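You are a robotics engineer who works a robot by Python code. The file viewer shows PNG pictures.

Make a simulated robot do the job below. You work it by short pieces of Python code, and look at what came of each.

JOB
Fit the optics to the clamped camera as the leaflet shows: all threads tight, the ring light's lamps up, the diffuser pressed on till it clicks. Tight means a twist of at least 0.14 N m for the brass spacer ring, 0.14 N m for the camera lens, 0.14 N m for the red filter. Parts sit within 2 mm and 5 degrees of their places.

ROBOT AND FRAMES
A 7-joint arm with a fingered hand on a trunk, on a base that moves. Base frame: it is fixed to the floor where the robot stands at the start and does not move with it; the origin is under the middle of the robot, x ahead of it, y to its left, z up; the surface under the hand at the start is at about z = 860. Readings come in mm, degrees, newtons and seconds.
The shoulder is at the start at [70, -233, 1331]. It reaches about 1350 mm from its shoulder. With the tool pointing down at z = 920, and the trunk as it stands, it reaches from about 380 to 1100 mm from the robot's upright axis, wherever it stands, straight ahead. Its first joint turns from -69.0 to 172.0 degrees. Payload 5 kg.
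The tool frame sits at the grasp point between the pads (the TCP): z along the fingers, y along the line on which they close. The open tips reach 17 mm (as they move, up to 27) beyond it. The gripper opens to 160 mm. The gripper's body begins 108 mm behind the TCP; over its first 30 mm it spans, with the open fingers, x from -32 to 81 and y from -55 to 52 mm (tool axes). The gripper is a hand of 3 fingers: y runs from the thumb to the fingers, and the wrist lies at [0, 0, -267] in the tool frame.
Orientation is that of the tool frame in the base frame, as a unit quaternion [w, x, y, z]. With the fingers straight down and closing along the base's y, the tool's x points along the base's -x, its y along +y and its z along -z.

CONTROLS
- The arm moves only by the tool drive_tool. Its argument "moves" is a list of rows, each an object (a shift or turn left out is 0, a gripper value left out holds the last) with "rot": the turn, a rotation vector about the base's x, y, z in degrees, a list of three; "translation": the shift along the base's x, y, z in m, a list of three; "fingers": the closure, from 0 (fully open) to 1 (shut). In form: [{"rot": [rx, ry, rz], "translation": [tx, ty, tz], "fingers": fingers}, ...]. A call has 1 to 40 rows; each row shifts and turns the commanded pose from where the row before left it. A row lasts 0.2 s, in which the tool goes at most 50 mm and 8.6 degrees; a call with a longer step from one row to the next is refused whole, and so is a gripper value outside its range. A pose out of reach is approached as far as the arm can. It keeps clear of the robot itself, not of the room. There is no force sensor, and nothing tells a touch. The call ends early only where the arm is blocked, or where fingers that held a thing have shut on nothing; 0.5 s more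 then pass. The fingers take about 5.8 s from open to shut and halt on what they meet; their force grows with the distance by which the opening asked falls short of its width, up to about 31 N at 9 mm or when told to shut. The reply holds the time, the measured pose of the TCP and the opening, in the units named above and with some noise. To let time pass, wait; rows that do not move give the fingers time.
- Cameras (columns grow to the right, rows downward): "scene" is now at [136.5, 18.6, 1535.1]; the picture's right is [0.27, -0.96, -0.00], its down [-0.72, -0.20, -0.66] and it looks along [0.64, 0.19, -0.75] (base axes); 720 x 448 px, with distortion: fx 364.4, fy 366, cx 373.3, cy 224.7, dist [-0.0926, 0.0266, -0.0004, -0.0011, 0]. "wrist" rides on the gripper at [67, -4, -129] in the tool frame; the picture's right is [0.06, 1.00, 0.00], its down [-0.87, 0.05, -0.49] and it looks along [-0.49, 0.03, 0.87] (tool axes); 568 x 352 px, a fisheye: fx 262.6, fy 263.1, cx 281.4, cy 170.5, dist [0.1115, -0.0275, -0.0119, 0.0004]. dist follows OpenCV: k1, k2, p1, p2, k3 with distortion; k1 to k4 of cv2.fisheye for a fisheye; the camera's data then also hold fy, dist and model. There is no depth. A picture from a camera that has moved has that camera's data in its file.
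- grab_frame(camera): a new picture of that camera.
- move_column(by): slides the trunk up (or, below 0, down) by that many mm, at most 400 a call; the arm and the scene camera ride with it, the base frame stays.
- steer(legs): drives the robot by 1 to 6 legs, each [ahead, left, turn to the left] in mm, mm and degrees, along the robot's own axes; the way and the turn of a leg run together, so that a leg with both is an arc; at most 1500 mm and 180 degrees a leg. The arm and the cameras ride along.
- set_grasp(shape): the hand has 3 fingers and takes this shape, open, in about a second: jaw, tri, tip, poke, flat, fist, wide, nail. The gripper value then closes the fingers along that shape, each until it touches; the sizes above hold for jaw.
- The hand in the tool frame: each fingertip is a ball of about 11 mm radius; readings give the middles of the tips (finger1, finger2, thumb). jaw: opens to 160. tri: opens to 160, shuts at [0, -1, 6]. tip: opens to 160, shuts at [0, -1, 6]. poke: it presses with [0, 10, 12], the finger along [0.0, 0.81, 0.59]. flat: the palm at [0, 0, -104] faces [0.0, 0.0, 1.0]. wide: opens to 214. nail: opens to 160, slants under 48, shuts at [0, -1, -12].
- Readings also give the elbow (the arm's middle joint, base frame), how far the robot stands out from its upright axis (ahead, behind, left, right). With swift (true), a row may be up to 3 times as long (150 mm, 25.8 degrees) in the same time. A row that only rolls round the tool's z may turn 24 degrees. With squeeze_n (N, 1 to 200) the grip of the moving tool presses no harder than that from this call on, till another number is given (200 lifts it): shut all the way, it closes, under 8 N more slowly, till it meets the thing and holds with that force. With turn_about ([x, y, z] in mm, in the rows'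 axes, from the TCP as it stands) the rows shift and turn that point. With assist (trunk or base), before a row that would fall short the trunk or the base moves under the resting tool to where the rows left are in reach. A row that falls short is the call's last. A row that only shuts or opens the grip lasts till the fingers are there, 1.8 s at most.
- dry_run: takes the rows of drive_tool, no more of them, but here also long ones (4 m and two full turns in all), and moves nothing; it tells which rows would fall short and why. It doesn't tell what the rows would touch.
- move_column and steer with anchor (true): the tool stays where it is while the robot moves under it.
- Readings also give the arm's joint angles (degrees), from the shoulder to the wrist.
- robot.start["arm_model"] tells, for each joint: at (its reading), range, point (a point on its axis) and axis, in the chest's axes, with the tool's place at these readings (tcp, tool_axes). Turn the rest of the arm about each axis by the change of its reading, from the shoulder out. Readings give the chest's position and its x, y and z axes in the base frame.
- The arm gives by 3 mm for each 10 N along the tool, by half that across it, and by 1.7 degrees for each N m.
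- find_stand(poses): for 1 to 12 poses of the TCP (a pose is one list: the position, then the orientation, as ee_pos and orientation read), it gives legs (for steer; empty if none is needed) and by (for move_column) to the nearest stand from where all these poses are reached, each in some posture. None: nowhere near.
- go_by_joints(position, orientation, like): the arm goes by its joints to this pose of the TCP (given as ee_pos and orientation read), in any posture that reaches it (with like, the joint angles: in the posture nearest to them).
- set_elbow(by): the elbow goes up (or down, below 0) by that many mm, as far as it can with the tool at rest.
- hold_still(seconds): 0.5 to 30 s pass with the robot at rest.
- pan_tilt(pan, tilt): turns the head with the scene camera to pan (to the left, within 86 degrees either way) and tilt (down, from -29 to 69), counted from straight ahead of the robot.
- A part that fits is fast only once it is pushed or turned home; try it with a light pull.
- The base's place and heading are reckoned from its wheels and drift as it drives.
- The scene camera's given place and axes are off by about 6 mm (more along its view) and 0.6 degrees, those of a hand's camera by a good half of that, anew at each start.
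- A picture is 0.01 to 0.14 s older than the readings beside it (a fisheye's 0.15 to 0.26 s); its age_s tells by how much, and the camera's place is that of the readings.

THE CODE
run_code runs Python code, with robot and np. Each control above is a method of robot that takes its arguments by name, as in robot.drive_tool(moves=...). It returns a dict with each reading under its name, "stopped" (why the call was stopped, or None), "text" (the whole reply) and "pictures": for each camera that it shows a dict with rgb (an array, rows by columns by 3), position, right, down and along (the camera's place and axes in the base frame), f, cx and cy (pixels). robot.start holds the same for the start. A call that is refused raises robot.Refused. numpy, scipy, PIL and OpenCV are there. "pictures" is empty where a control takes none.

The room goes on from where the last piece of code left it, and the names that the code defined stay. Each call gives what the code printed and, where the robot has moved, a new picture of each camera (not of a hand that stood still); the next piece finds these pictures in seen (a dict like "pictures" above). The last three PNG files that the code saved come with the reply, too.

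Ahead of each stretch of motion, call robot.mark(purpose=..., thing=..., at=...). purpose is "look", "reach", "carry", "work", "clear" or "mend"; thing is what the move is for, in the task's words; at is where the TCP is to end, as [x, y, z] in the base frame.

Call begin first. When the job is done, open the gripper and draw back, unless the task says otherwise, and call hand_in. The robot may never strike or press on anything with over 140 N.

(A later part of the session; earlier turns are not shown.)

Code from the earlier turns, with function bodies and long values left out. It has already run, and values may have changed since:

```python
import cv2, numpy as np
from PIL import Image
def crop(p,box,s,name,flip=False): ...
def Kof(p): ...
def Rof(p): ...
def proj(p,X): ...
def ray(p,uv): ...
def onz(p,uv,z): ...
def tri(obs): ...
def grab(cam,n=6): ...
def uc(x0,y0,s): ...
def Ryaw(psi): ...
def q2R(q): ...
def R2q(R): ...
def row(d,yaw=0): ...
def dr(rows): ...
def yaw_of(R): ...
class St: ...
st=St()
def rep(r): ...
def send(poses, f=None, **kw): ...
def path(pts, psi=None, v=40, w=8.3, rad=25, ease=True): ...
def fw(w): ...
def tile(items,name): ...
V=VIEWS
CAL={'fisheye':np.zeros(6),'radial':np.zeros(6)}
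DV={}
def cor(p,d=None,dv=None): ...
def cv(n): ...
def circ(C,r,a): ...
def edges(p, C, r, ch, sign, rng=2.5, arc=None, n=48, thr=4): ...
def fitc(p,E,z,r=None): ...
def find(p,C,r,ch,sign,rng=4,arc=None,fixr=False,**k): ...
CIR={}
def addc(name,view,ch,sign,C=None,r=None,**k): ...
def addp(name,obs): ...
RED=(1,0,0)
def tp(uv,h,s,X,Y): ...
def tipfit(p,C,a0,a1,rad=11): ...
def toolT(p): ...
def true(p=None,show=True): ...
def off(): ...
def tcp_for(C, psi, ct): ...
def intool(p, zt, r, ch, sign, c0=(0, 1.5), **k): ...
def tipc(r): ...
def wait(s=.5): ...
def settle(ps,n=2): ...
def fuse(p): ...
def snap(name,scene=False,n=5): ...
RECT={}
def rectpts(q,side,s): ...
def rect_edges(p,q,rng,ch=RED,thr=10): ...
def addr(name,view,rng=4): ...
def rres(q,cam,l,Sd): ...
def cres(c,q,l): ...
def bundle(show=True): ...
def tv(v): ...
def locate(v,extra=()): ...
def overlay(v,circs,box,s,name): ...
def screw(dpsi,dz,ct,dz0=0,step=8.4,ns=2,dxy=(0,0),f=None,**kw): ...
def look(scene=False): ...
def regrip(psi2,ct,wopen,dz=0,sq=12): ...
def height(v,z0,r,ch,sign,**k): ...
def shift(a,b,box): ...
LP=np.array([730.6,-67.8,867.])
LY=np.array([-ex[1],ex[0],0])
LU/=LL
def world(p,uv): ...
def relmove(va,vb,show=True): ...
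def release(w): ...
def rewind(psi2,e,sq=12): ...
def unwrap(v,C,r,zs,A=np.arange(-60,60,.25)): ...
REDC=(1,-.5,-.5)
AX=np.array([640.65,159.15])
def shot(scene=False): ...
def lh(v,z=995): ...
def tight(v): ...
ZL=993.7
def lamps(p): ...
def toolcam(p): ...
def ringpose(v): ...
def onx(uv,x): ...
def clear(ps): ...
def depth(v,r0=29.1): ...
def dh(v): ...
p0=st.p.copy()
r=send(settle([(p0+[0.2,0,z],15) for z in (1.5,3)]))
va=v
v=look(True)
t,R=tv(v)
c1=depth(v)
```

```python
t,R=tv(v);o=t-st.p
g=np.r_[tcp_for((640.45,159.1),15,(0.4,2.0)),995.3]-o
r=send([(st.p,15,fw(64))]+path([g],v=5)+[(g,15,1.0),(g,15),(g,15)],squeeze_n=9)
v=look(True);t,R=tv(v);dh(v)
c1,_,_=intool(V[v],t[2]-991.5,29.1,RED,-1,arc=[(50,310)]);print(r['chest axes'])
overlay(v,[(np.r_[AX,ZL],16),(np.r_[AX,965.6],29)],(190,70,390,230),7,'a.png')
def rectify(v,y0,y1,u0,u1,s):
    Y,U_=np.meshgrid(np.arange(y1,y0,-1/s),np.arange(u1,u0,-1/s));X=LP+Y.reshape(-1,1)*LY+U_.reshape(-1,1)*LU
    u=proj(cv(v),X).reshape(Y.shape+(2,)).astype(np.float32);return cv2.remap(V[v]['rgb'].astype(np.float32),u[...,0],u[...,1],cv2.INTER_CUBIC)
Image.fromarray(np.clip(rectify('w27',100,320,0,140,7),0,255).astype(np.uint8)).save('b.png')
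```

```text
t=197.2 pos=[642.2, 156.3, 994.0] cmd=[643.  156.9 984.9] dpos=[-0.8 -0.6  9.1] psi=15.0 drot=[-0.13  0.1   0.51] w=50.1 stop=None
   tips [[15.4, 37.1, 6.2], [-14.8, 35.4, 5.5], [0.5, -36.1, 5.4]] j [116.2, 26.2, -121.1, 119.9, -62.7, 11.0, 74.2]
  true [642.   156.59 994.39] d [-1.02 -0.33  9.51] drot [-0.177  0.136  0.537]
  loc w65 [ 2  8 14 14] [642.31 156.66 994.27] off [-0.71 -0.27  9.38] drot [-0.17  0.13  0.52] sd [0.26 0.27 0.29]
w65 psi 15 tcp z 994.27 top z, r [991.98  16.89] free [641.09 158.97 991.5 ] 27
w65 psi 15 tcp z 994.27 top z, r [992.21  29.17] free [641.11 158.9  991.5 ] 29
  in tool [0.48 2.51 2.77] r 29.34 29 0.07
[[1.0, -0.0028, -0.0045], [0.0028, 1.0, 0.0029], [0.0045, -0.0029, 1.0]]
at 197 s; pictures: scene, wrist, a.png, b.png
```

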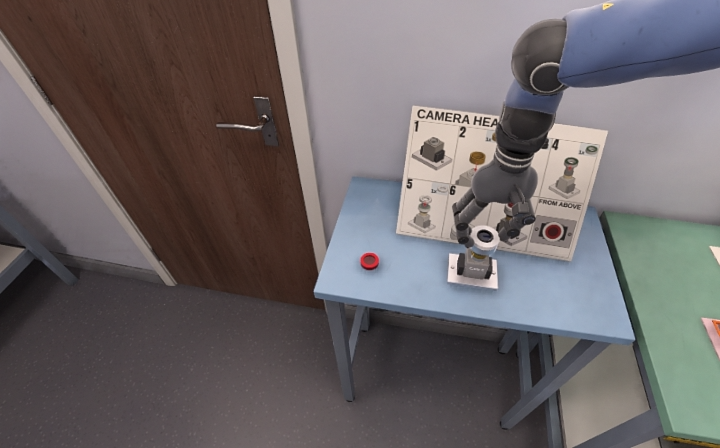

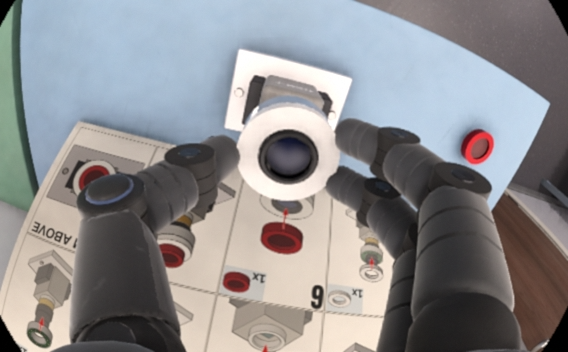

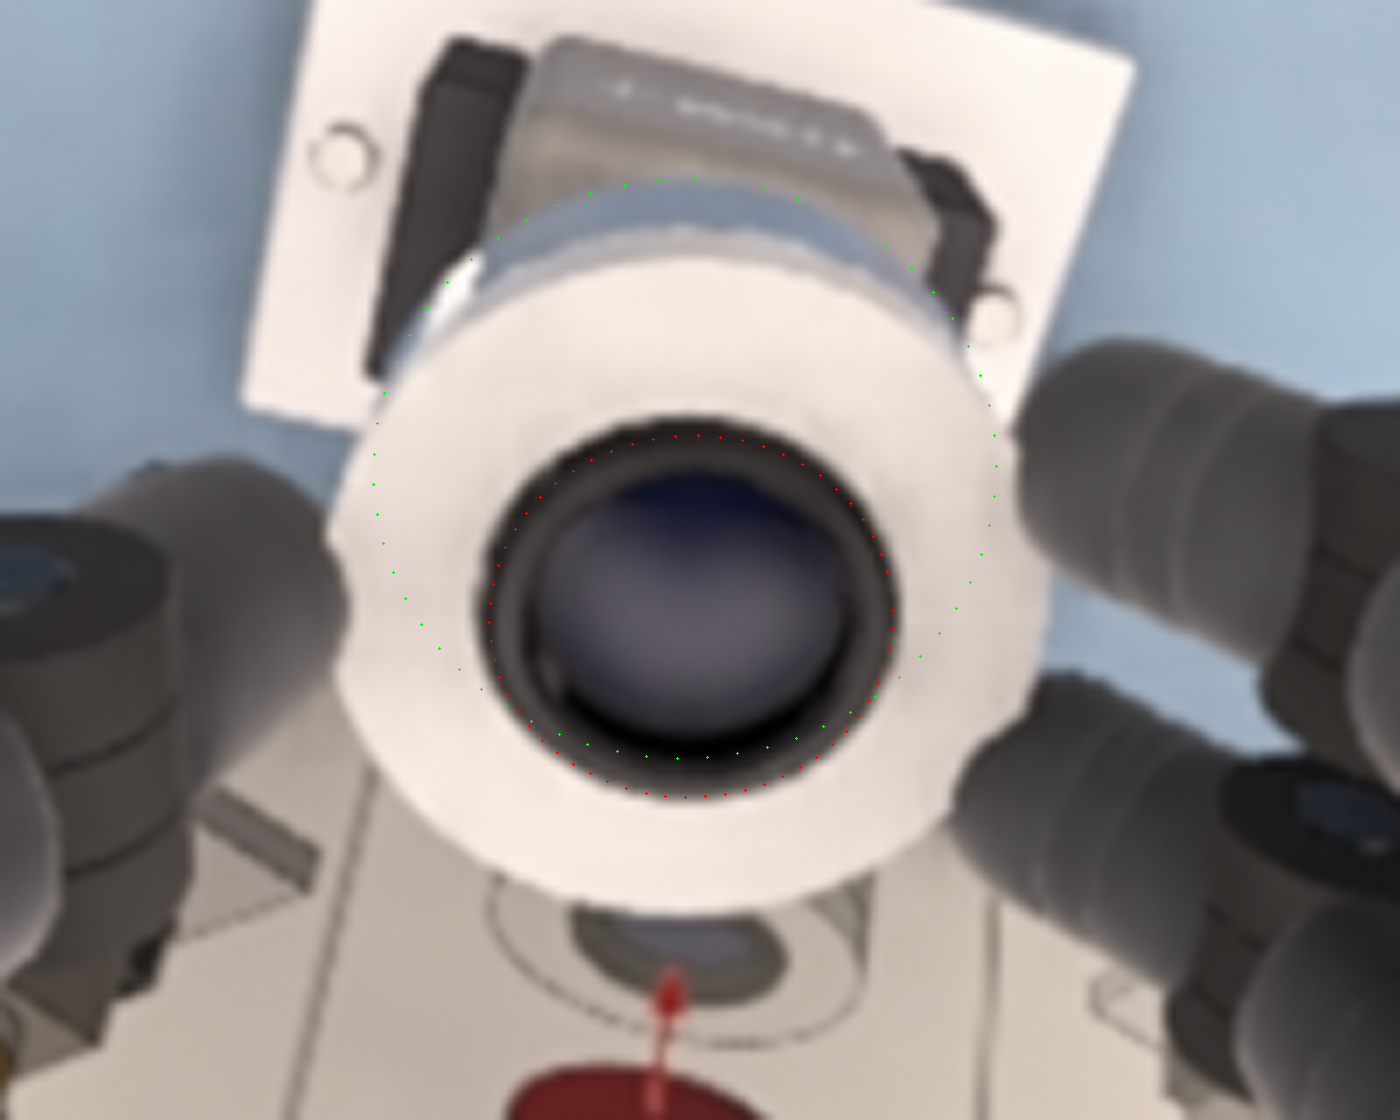

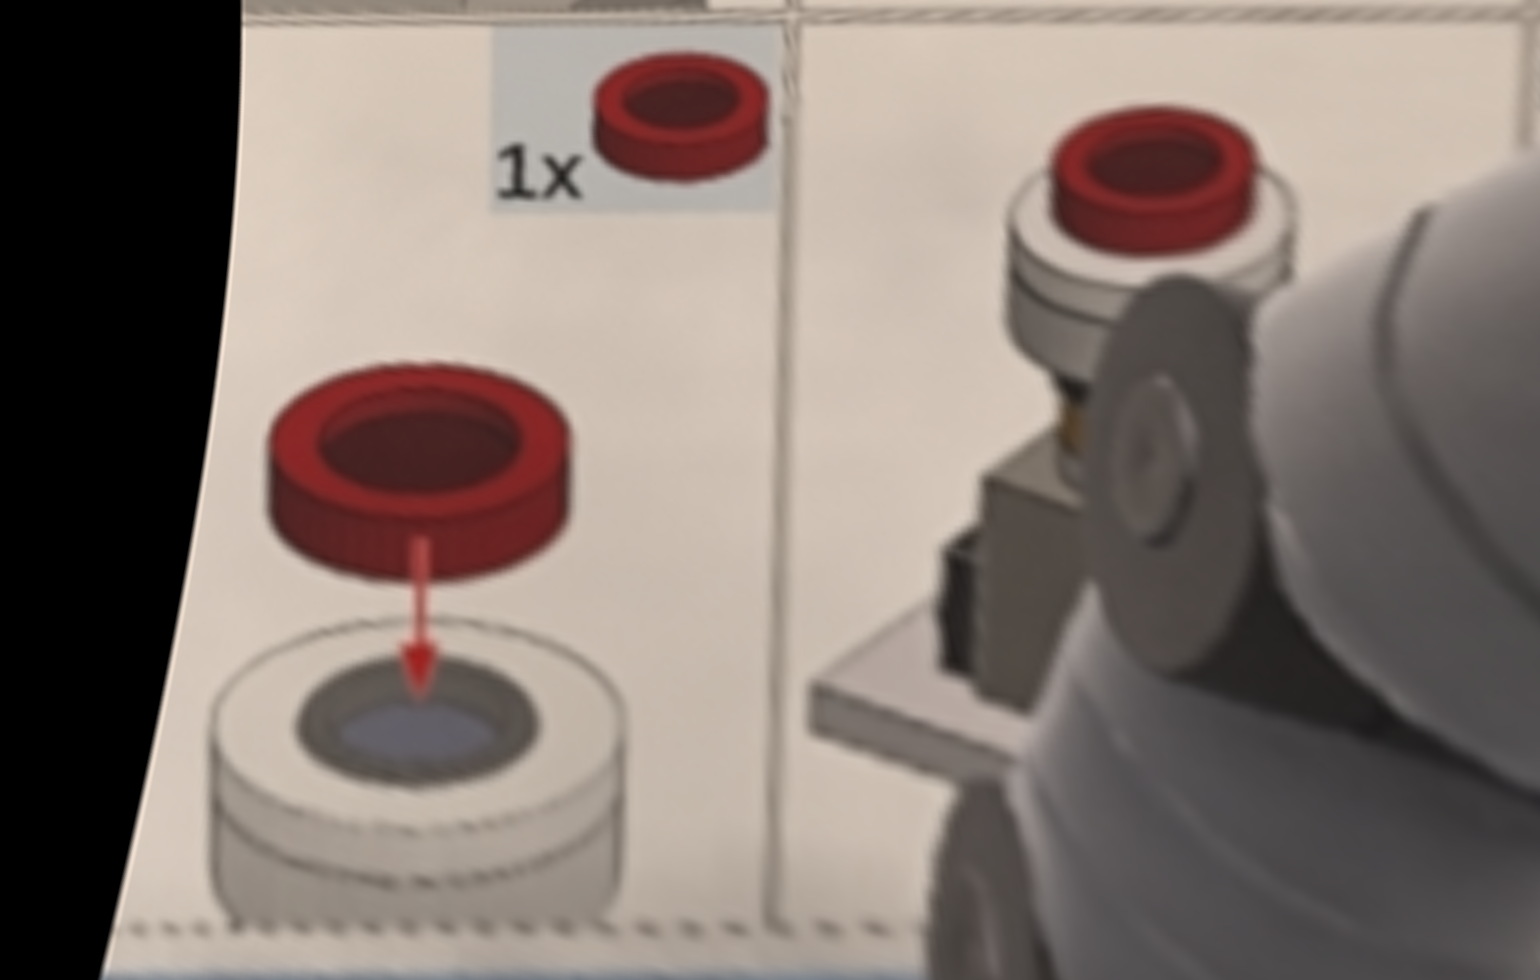

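```python
p0=st.p.copy()
r=send(settle([(p0+[0,0,z],15) for z in (1.3,2.6,3.8)]))
va=v;v=look(True);t,R=tv(v);dh(v);relmove(va,v)
c1,_,_=intool(V[v],2.77,29.1,RED,-1,arc=[(50,310)]);print(r['chest axes'])
overlay(v,[(np.r_[AX,ZL],16),(np.r_[AX,965.6],29)],(190,70,390,230),7,'a.png')
tile([(V[w],(485,245),26,14) for w in(va+'_s',v+'_s')],'b.png')
```

```text
t=198.2 pos=[643.1, 156.2, 997.4] cmd=[643.  156.9 988.7] dpos=[ 0.1 -0.7  8.7] psi=15.0 drot=[-0.24  0.08  0.51] w=49.9 stop=None
   tips [[15.4, 37.1, 6.2], [-14.5, 35.9, 7.1], [0.5, -36.1, 5.4]] j [116.4, 26.3, -120.9, 119.9, -62.9, 11.3, 74.2]
  true [642.11 156.17 997.24] d [-0.9  -0.75  8.55] drot [-0.243  0.031  0.545]
  loc w66 [ 2  8 14 14] [642.07 156.87 998.37] off [-0.94 -0.06  9.69] drot [-0.21  0.03  0.54] sd [0.29 0.29 0.32]
w66 psi 15 tcp z 998.37 top z, r [994.8   16.83] free [642.46 159.46 991.5 ] 27
w66 psi 15 tcp z 998.37 top z, r [995.23  29.3 ] free [642.51 159.49 991.5 ] 30
  move w65->w66: rot [-0.066 -0.008  0.011] shift [-0.    0.23  4.39] n 58 res 0.041
  in tool [0.86 2.24 2.77] r 29.18 29 0.09
[[1.0, -0.0028, -0.0045], [0.0028, 1.0, 0.003], [0.0045, -0.003, 1.0]]
at 198 s; pictures: scene, wrist, a.png, b.png
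```

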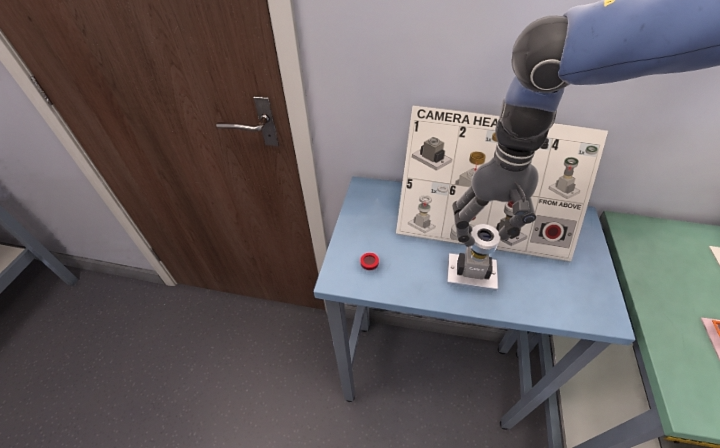

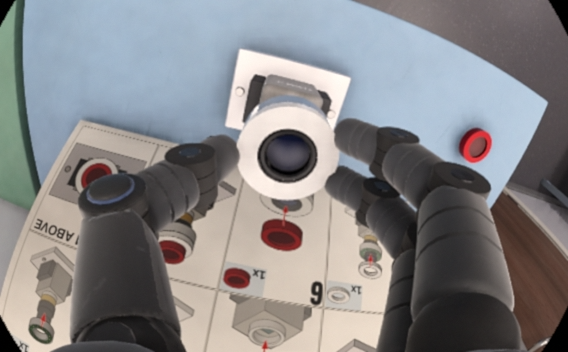

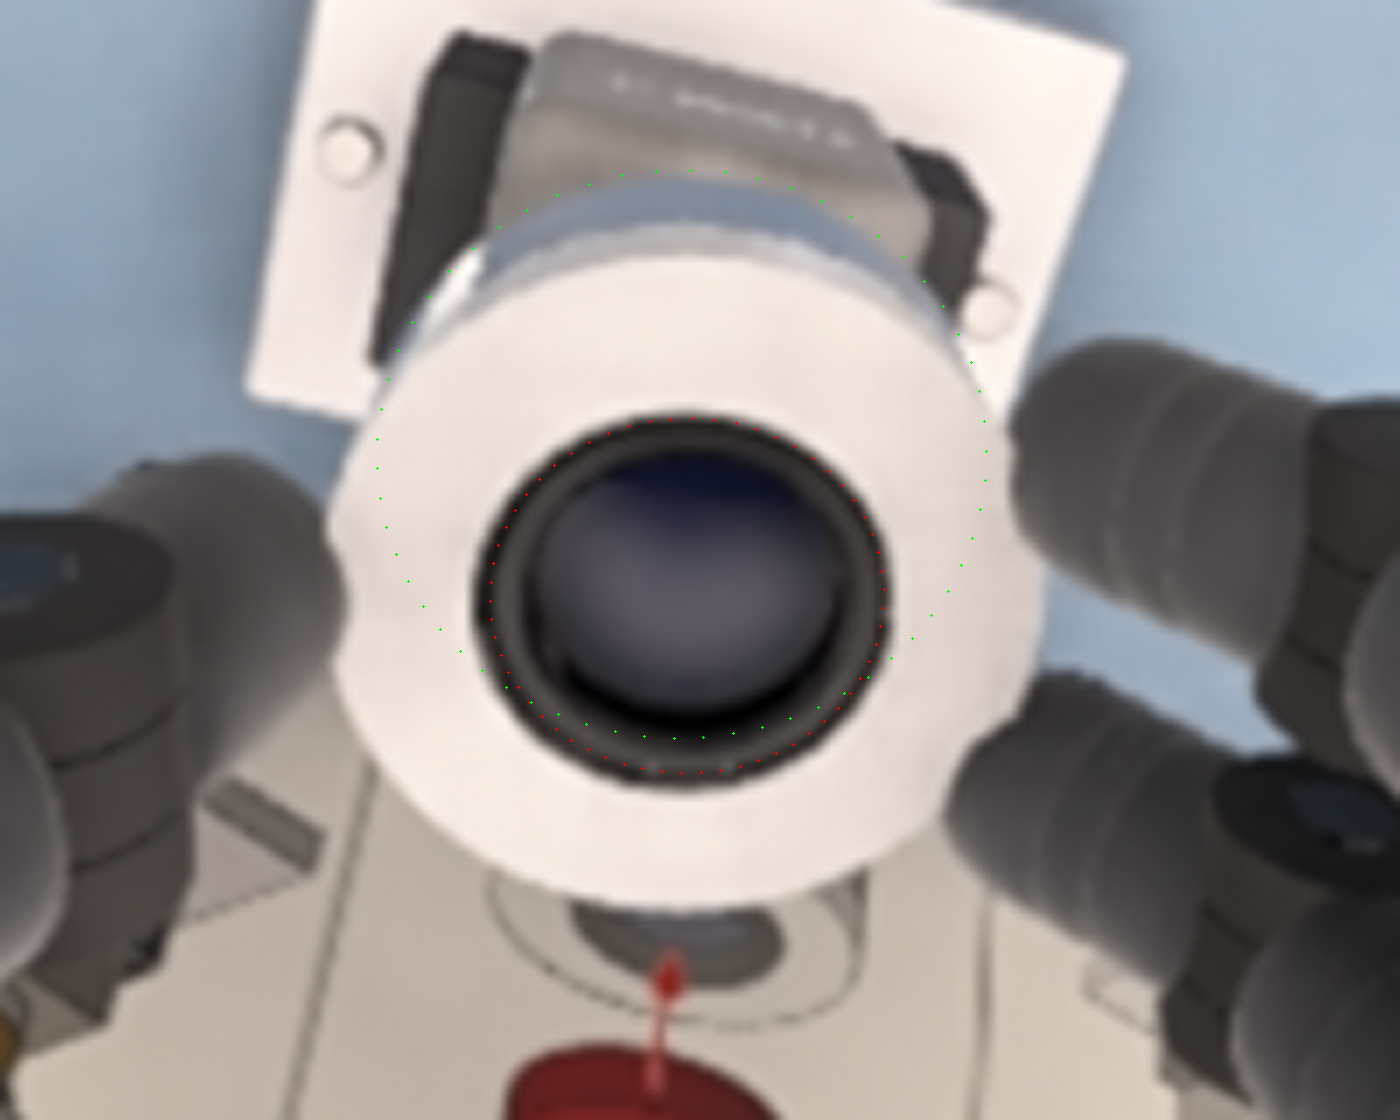

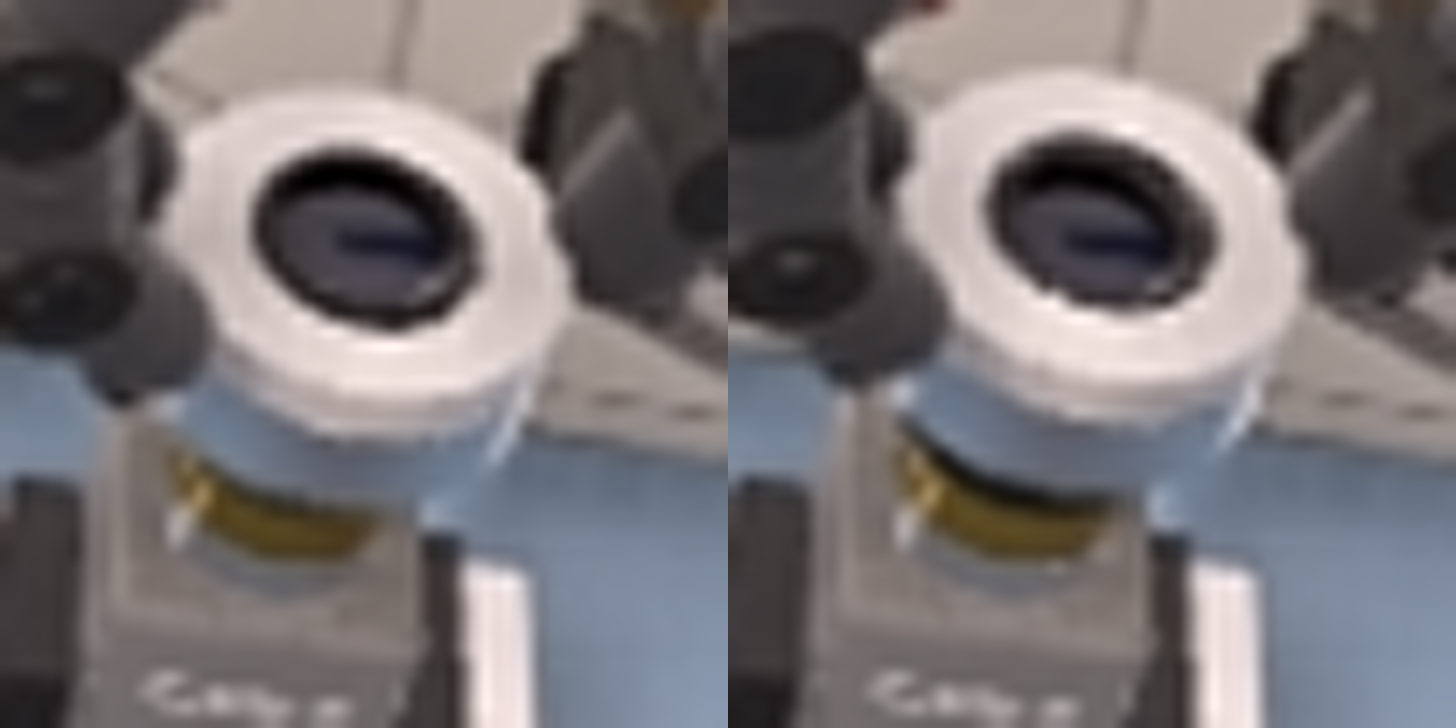

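```python
va=v
r=send([(st.p,15,1.0)]*4,squeeze_n=3)
v=look(True);t,R=tv(v);dh(v);tipc(V[va]['read']);tipc(r)
FB2=[(178,147,208,166),(380,128,408,141),(365,181,388,193)]
print([shift(V[va],V[v],b) for b in FB2])
c1,_,_=intool(V[v],2.77,29.1,RED,-1,arc=[(50,310)])
overlay(v,[(np.r_[AX,ZL],16),(np.r_[AX,965.6],29)],(190,70,390,230),7,'a.png')
tile([(V[w],(485,245),26,10) for w in('w65_s',va+'_s',v+'_s')],'b.png')
```

```text
t=199.3 pos=[643.1, 156.2, 997.5] cmd=[643.  156.9 988.7] dpos=[ 0.1 -0.7  8.8] psi=15.0 drot=[-0.24  0.08  0.51] w=50.2 stop=None
   tips [[14.9, 37.3, 7.4], [-14.5, 35.9, 7.1], [0.1, -37.0, 5.3]] j [116.4, 26.3, -120.9, 119.9, -62.9, 11.4, 74.2]
  true [642.1  156.18 997.33] d [-0.91 -0.75  8.65] drot [-0.239  0.04   0.55 ]
  loc w67 [ 2  9 14 14] [642.13 156.88 998.26] off [-0.88 -0.05  9.57] drot [-0.21  0.04  0.54] sd [0.29 0.29 0.31]
w67 psi 15 tcp z 998.26 top z, r [994.51  16.85] free [642.35 159.39 991.5 ] 27
w67 psi 15 tcp z 998.26 top z, r [995.14  29.36] free [642.42 159.58 991.5 ] 30
  tips centre [ 1.82  2.26 27.39]
  tips centre [ 1.86  1.79 27.83]
[array([-1.33, -0.05,  0.95]), array([0.75, 0.08, 0.99]), array([0.95, 0.27, 0.96])]
  in tool [0.83 2.27 2.77] r 29.16 30 0.08
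at 199 s; pictures: scene, wrist, a.png, b.png
```

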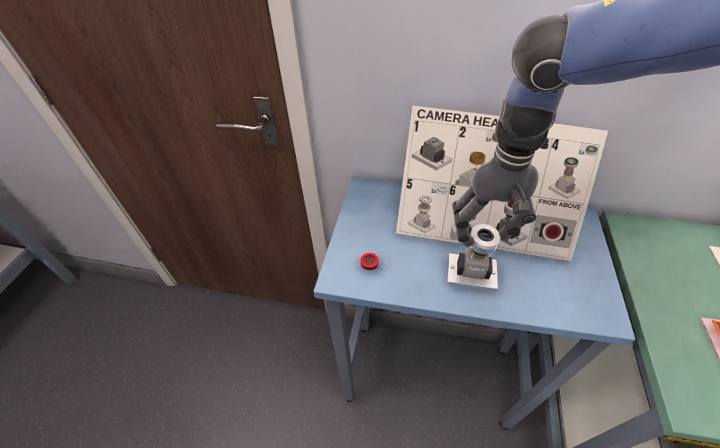

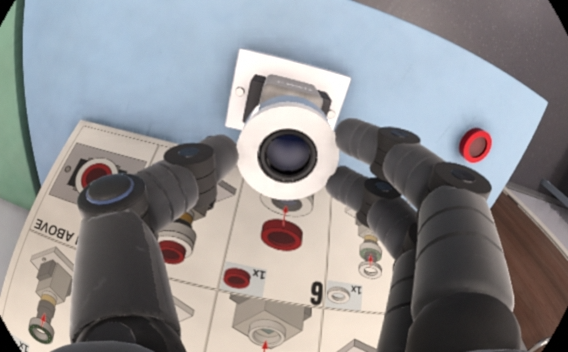

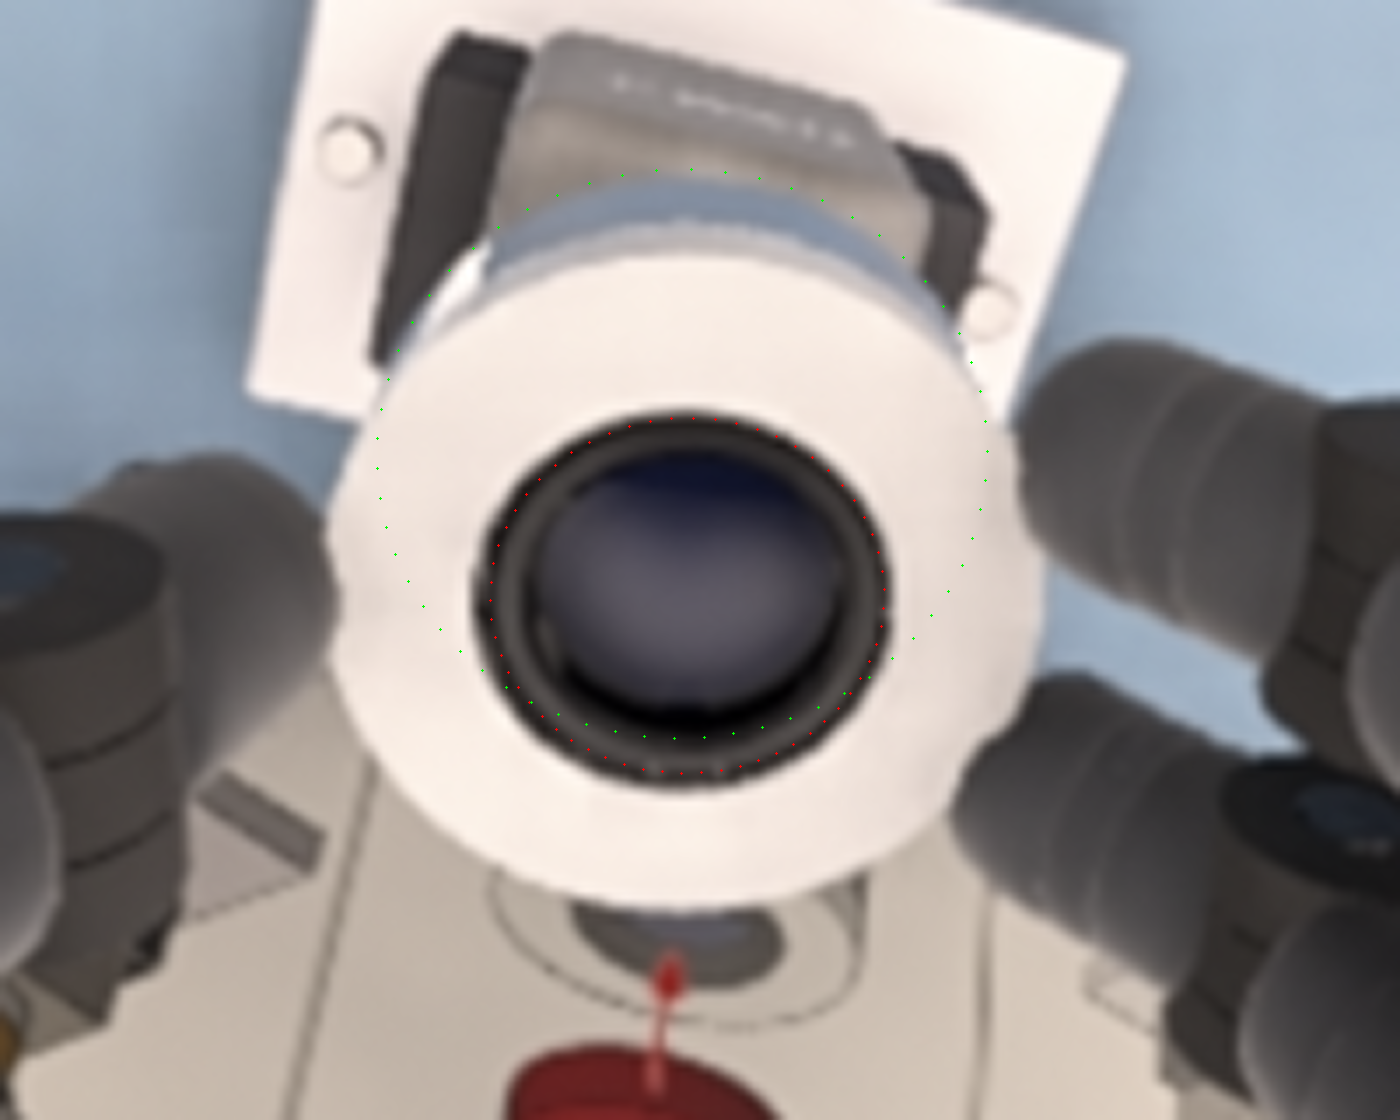

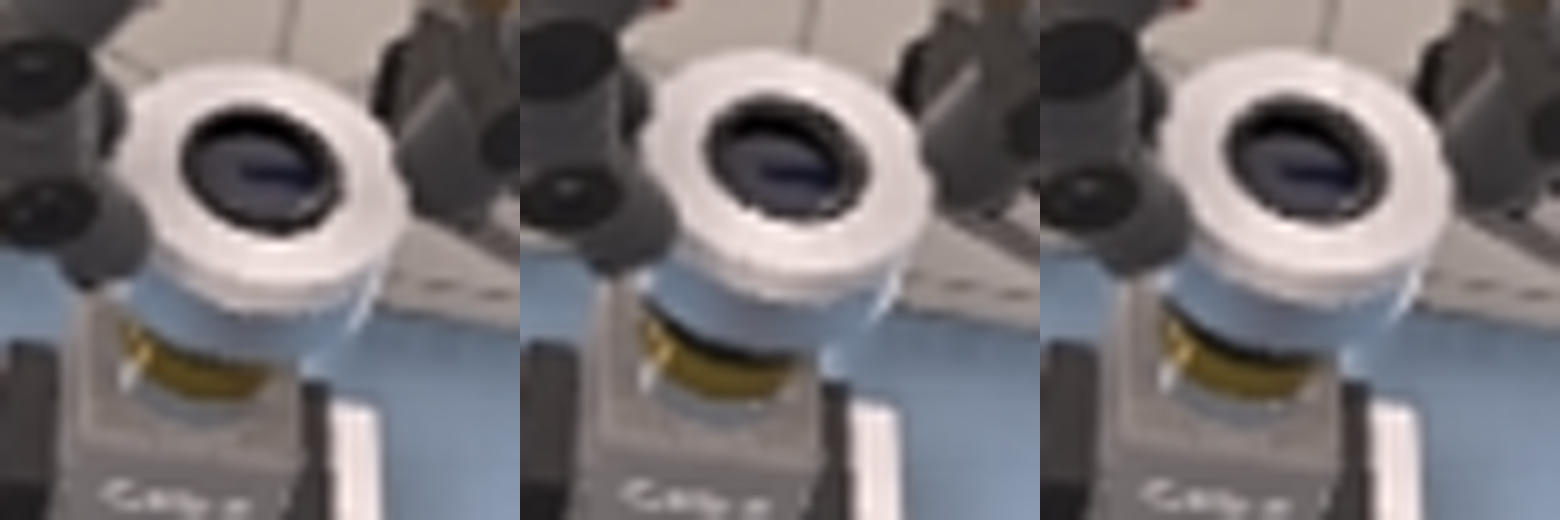

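```python
p0=st.p+[-0.2,0.2,0]
r=send([(p0-[0,0,z],15) for z in (1.5,3,4.2,5.2,5.2)]+[(p0-[0,0,4.2],15)],squeeze_n=9)
robot.mark(purpose='clear',thing='diffuser',at=[641,157,1025])
r=send([(st.p,15,fw(66))])
v=look(True);t,R=tv(v);dh(v);print(r['chest axes'])
tile([(V[w],(485,245),26,12) for w in('w65_s',v+'_s')],'b.png')
zz=height(v,991.5,16.8,RED,1,rng=5,arc=[(-100,100)])
if zz<992.8:
    robot.mark(purpose='reach',thing='red filter',at=[604,396,879])
    o=np.array([-0.8,0.8,9.6]);ctf=np.array([0.3,2.3,0]);FIL=CIR['filter'][:3].copy()
    h=np.r_[tcp_for(FIL,250,ctf),905]-o
    up=[(st.p+[0,0,z],st.psi+a) for z,a in((7,2),(19,8),(29,16))]
    sp,ss=st.p.copy(),st.psi;st.p,st.psi=up[-1]
    ps=path([st.p+[-8,70,8],h+[0,-10,60],h],psi=250,rad=40);st.p,st.psi=sp,ss
    print(len(ps),clear(ps))
    r=send(settle(up+ps),f=fw(56))
    v=shot(True);t,R=tv(v)
    addc('filter',v,REDC,-1)
    overlay(v,[(FIL,21.2),(FIL-[0,0,10],21.2)],(220,70,360,190),9,'a.png')
    tile([(V[v+'_s'],(482,255),36,14)],'c.png')
```

```text
t=200.6 pos=[643.1, 157.1, 992.9] cmd=[642.8 157.1 984.5] dpos=[ 0.3 -0.   8.4] psi=15.0 drot=[-0.23 -0.03  0.51] w=50.1 stop=None
   tips [[15.5, 37.1, 5.9], [-16.1, 35.7, 6.2], [0.7, -36.1, 4.9]] j [116.0, 26.2, -121.0, 119.8, -62.8, 10.9, 74.2]
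t=201.8 pos=[642.8, 157.3, 992.7] cmd=[642.8 157.1 984.5] dpos=[-0.   0.2  8.2] psi=15.0 drot=[-0.24  0.08  0.51] w=66.0 stop=None
   tips [[14.8, 44.1, 6.1], [-15.8, 42.6, 5.9], [0.5, -44.2, 5.0]] j [116.0, 26.2, -121.0, 119.8, -62.9, 10.9, 74.2]
  true [642.35 157.26 993.17] d [-0.46  0.13  8.68] drot [-0.295  0.048  0.525]
  loc w68 [ 2 10 14 14] [642.21 157.35 993.74] off [-0.6   0.22  9.26] drot [-0.28  0.05  0.51] sd [0.26 0.27 0.29]
w68 psi 15 tcp z 993.74 top z, r [992.16  16.8 ] free [641.   159.21 991.5 ] 27
w68 psi 15 tcp z 993.74 top z, r [992.29  29.1 ] free [641.07 159.17 991.5 ] 31
[[1.0, -0.0028, -0.0045], [0.0028, 1.0, 0.003], [0.0045, -0.003, 1.0]]
w68 psi 15 tcp z 993.74 top z, r [992.16  16.8 ] free [641.   159.21 991.5 ] 27
28 [ 60.6 202.5]
t=208.5 pos=[603.7, 395.5, 904.8] cmd=[604.5 394.9 895.4] dpos=[-0.8  0.6  9.4] psi=250.0 drot=[0.09 0.07 0.05] w=56.2 stop=None
   tips [[14.8, 38.9, 6.2], [-14.9, 37.9, 6.9], [-0.2, -39.4, 4.9]] j [116.8, -4.9, -129.8, 109.6, -42.6, 12.6, -140.1]
  true [603.22 394.94 905.21] d [-1.31 -0.    9.81] drot [0.203 0.171 0.17 ]
filter w69 21 [606.75 390.9  873.56] 22.22 0.35
at 209 s; pictures: scene, wrist, b.png, a.png, c.png
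```

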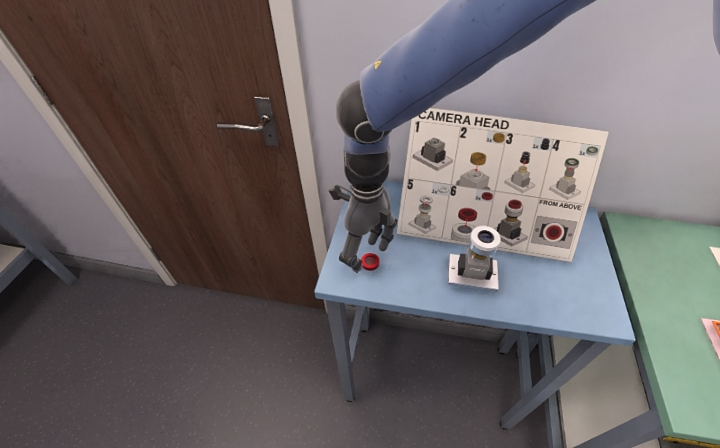

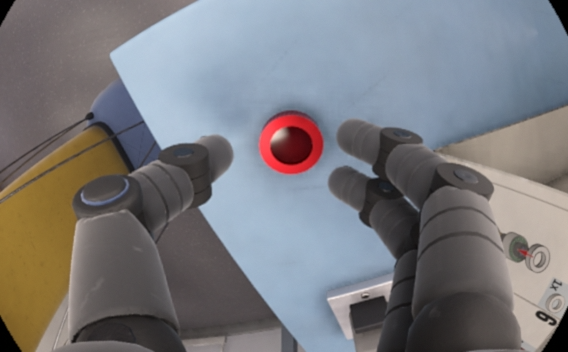

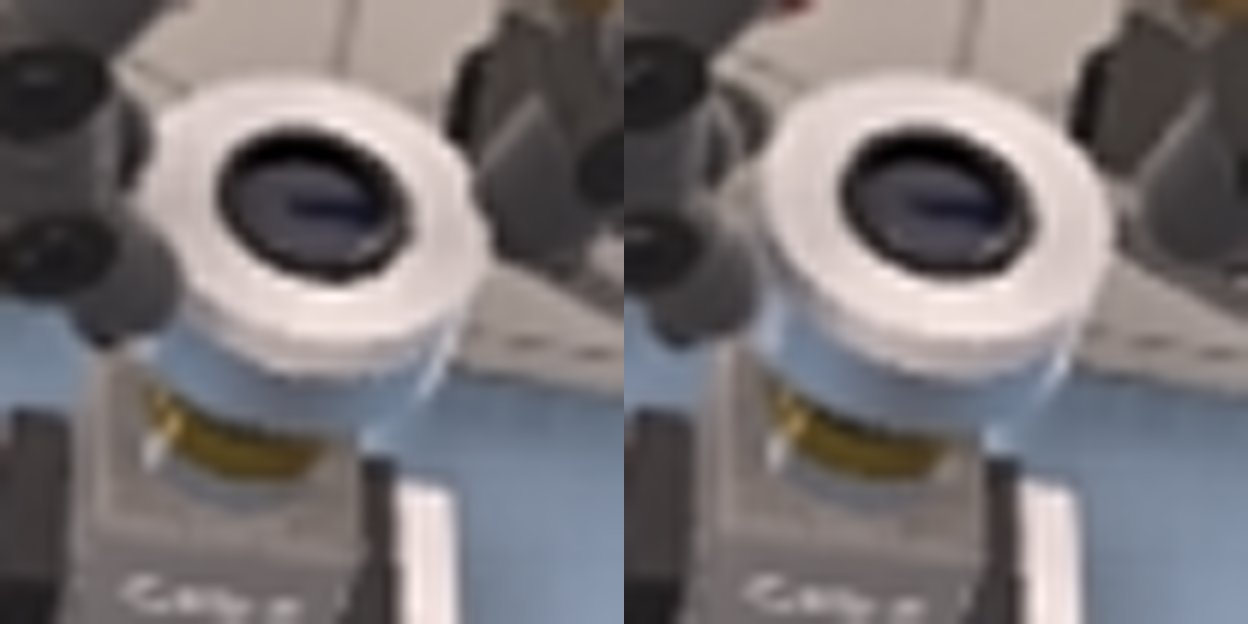

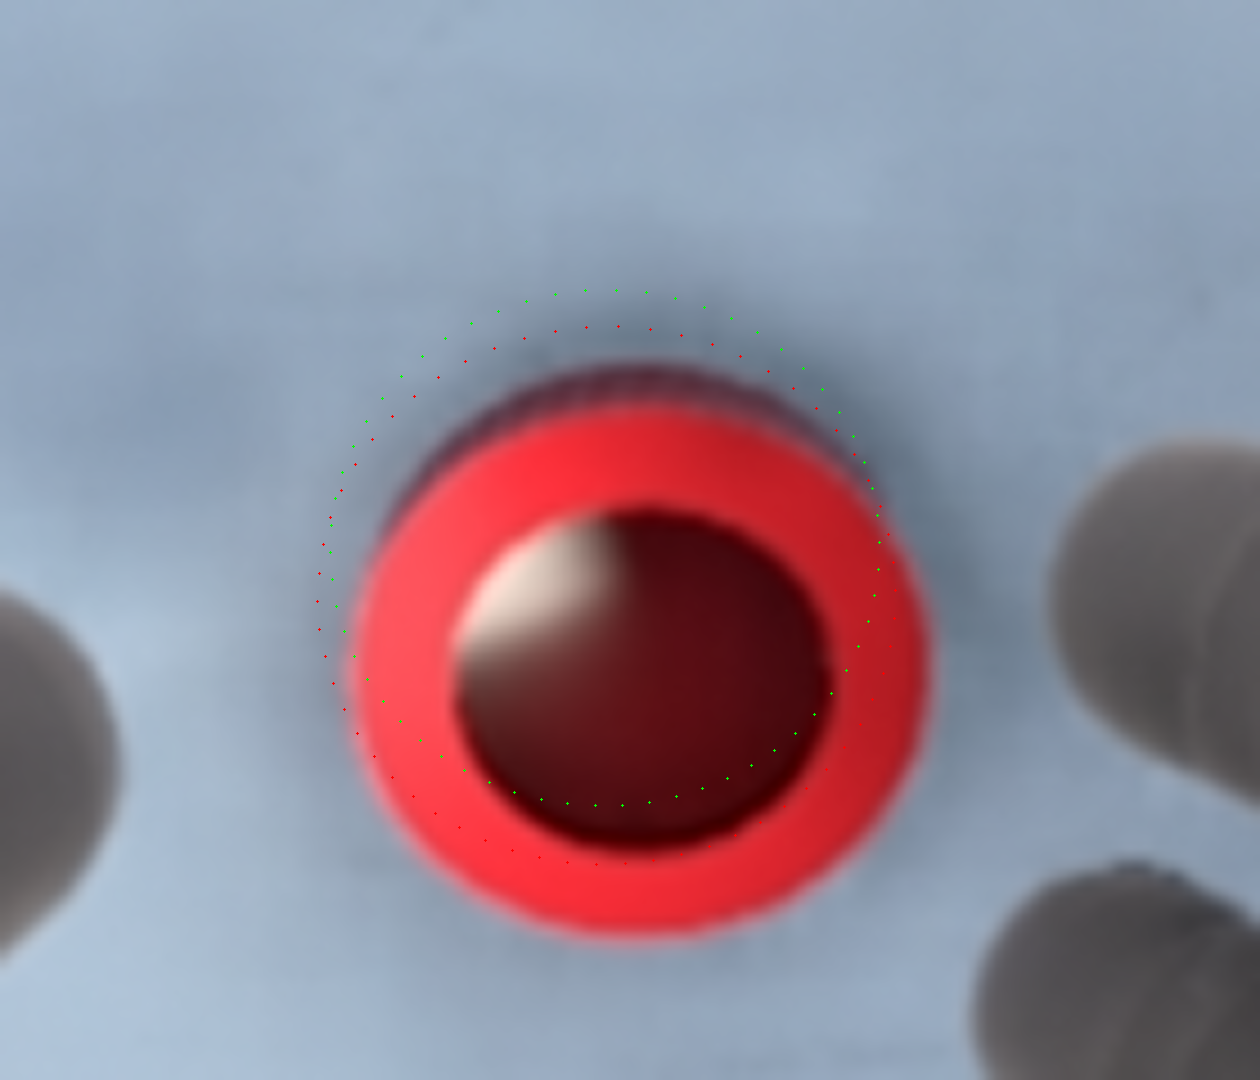

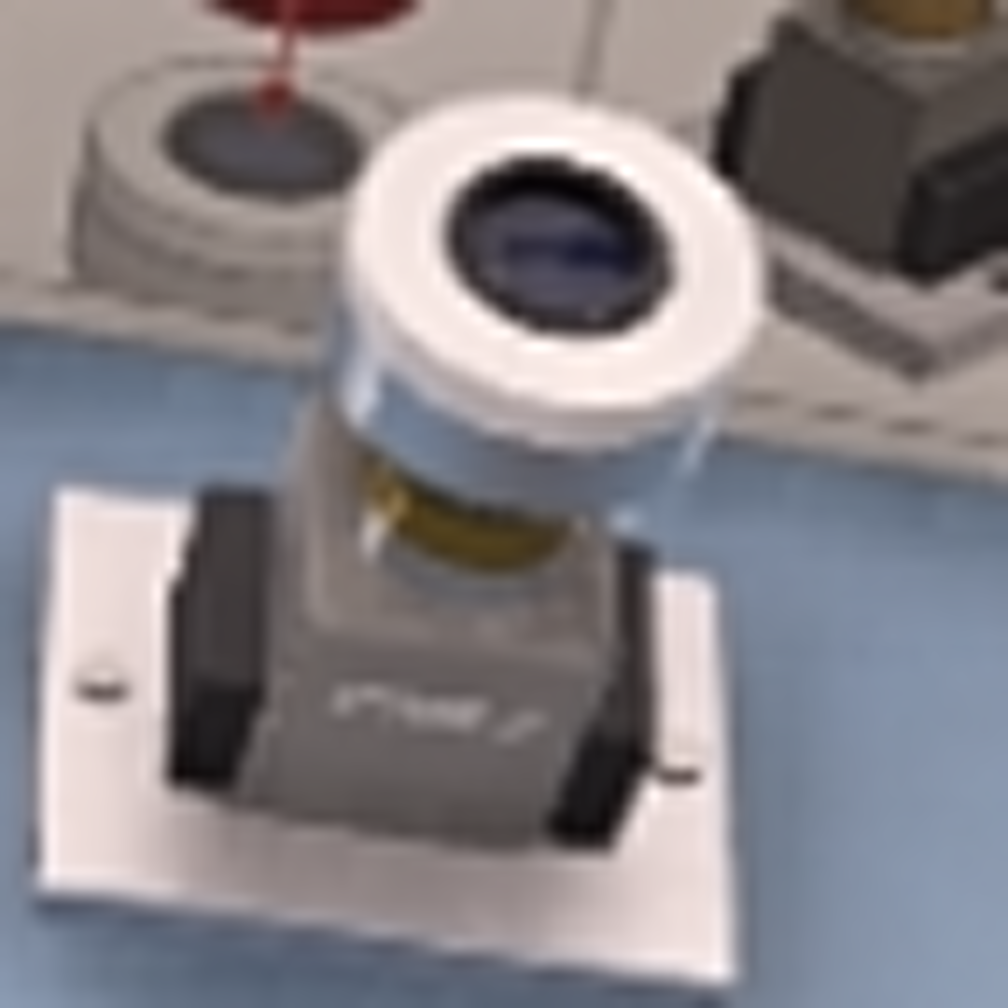

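```python
X=onz(cv('w69'),uc(220,70,9)(643,672),877)[0]
addc('filter','w69',REDC,-1,X,21.2)
for w in ('w43','w45','w57'): addc('filter',w,REDC,-1,X,21.2,rng=2.5)
addr('plate','w69')
bundle(False);print(CIR['filter'].round(2),DV['w69'].round(2),RECT['plate'].round(2),CIR['mountin'].round(2),CAL['fisheye'].round(2))
FIL=CIR['filter'][:3].copy();t,R=tv('w69');print(t)
overlay('w69',[(FIL,21.2),(FIL-[0,0,10],21.2)],(220,70,360,190),9,'a.png')
overlay('w13',[(FIL,21.2),(FIL-[0,0,10],21.2),(np.r_[FIL[:2],862],12.7)],(460,145,525,210),14,'b.png')
```

```text
filter w69 48 [607.02 390.09 877.  ] 21.14 0.07
filter w43 48 [605.51 390.6  877.  ] 21.12 0.16
filter w45 48 [605.09 390.32 877.  ] 21.06 0.16
filter w57 48 [605.07 390.53 877.  ] 21.03 0.1
plate w69 [ 0 13 14  2]
[606.02 390.3  877.26  21.07] [ 0.04  0.01 -0.05 -1.02  0.12  0.15] [640.67 159.21 872.67   4.79  39.77  54.84] [640.61 159.08 937.57  12.96] [ 0.02 -0.12  0.07 -0.63  0.78  0.01]
[602.23369542 395.12517085 905.09753548]
at 209 s; pictures: a.png, b.png
```

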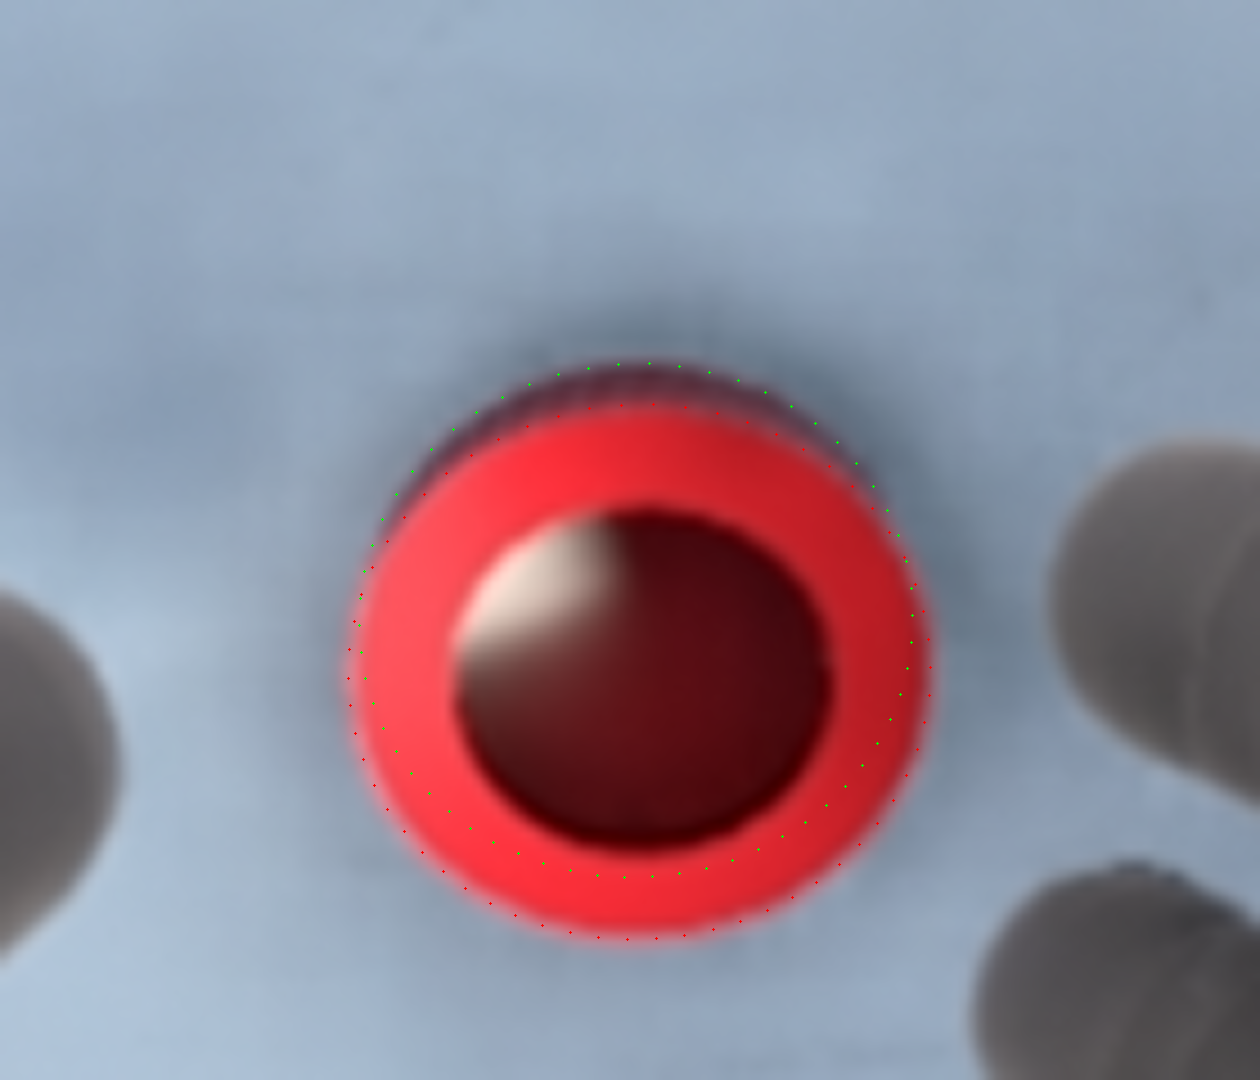

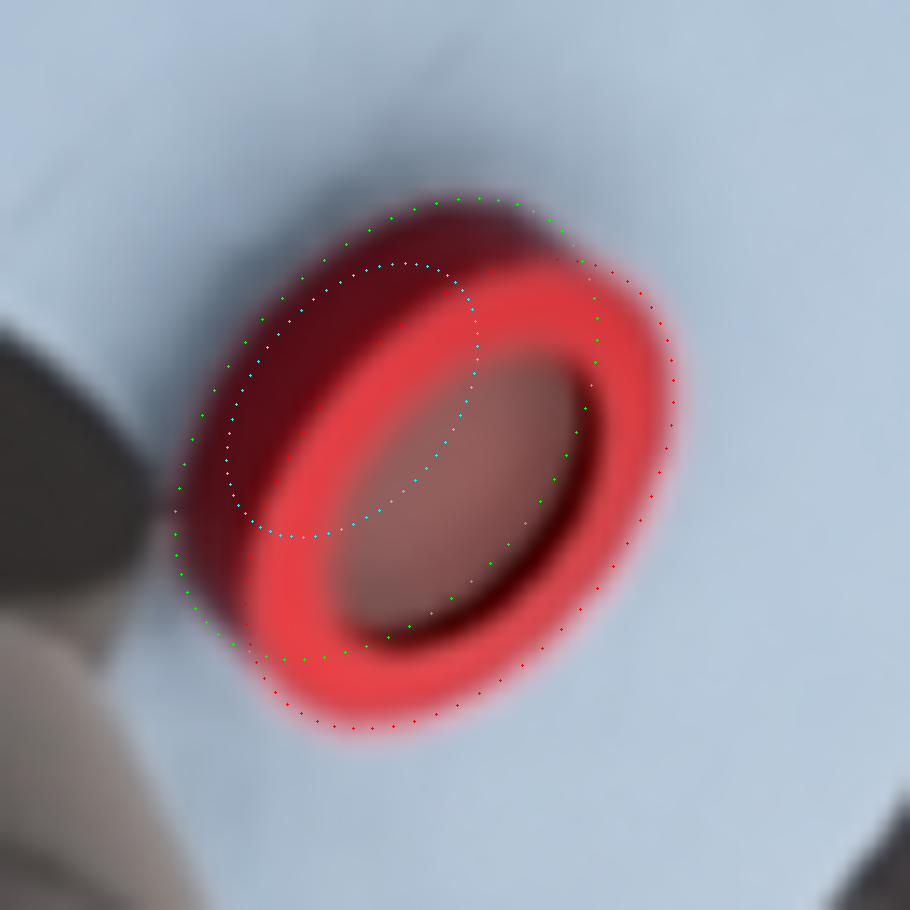

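```python
def fdepth(v,r0=21.05,z=3):
    import io,contextlib
    with contextlib.redirect_stdout(io.StringIO()):
        for i in range(2):
            c,rr,_=intool(V[v],z,r0,REDC,-1,rng=6);z=(z+129)*r0/rr-129
        c,rr,_=intool(V[v],z,r0,REDC,-1,rng=6);ci,ri,_=intool(V[v],z,13.6,REDC,1,c0=c)
    print('  filter in tool',c.round(2),ci.round(2),round(ri,2));return c
fdepth('w69',z=28)
g=np.r_[tcp_for(FIL,250,ctf),880.0]
r=send(settle(path([st.p+(g-t)],v=10)),f=fw(50))
v=shot();c=fdepth(v);print(tv(v)[0])
crop(V[v],(200,80,380,220),8,'a.png')
```

```text
filter in tool [-3.11  5.34 27.22] [-3.11  5.54 27.22] 13.71
t=210.0 pos=[604.4, 390.5, 879.2] cmd=[606.1 390.6 870.3] dpos=[-1.7 -0.1  8.9] psi=250.0 drot=[0.25 0.04 0.05] w=50.9 stop=None
   tips [[14.4, 35.8, 5.7], [-14.8, 34.8, 6.2], [-0.2, -37.7, 4.5]] j [114.8, -5.2, -131.1, 108.9, -42.2, 10.8, -140.7]
  true [604.16 391.43 879.32] d [-1.89  0.81  9.01] drot [0.268 0.102 0.025]
  filter in tool [0.06 2.55 2.04] [0.11 2.68 2.04] 13.73
[604.16162209 391.43243468 879.3171069 ]
at 210 s; pictures: scene, wrist, a.png
```

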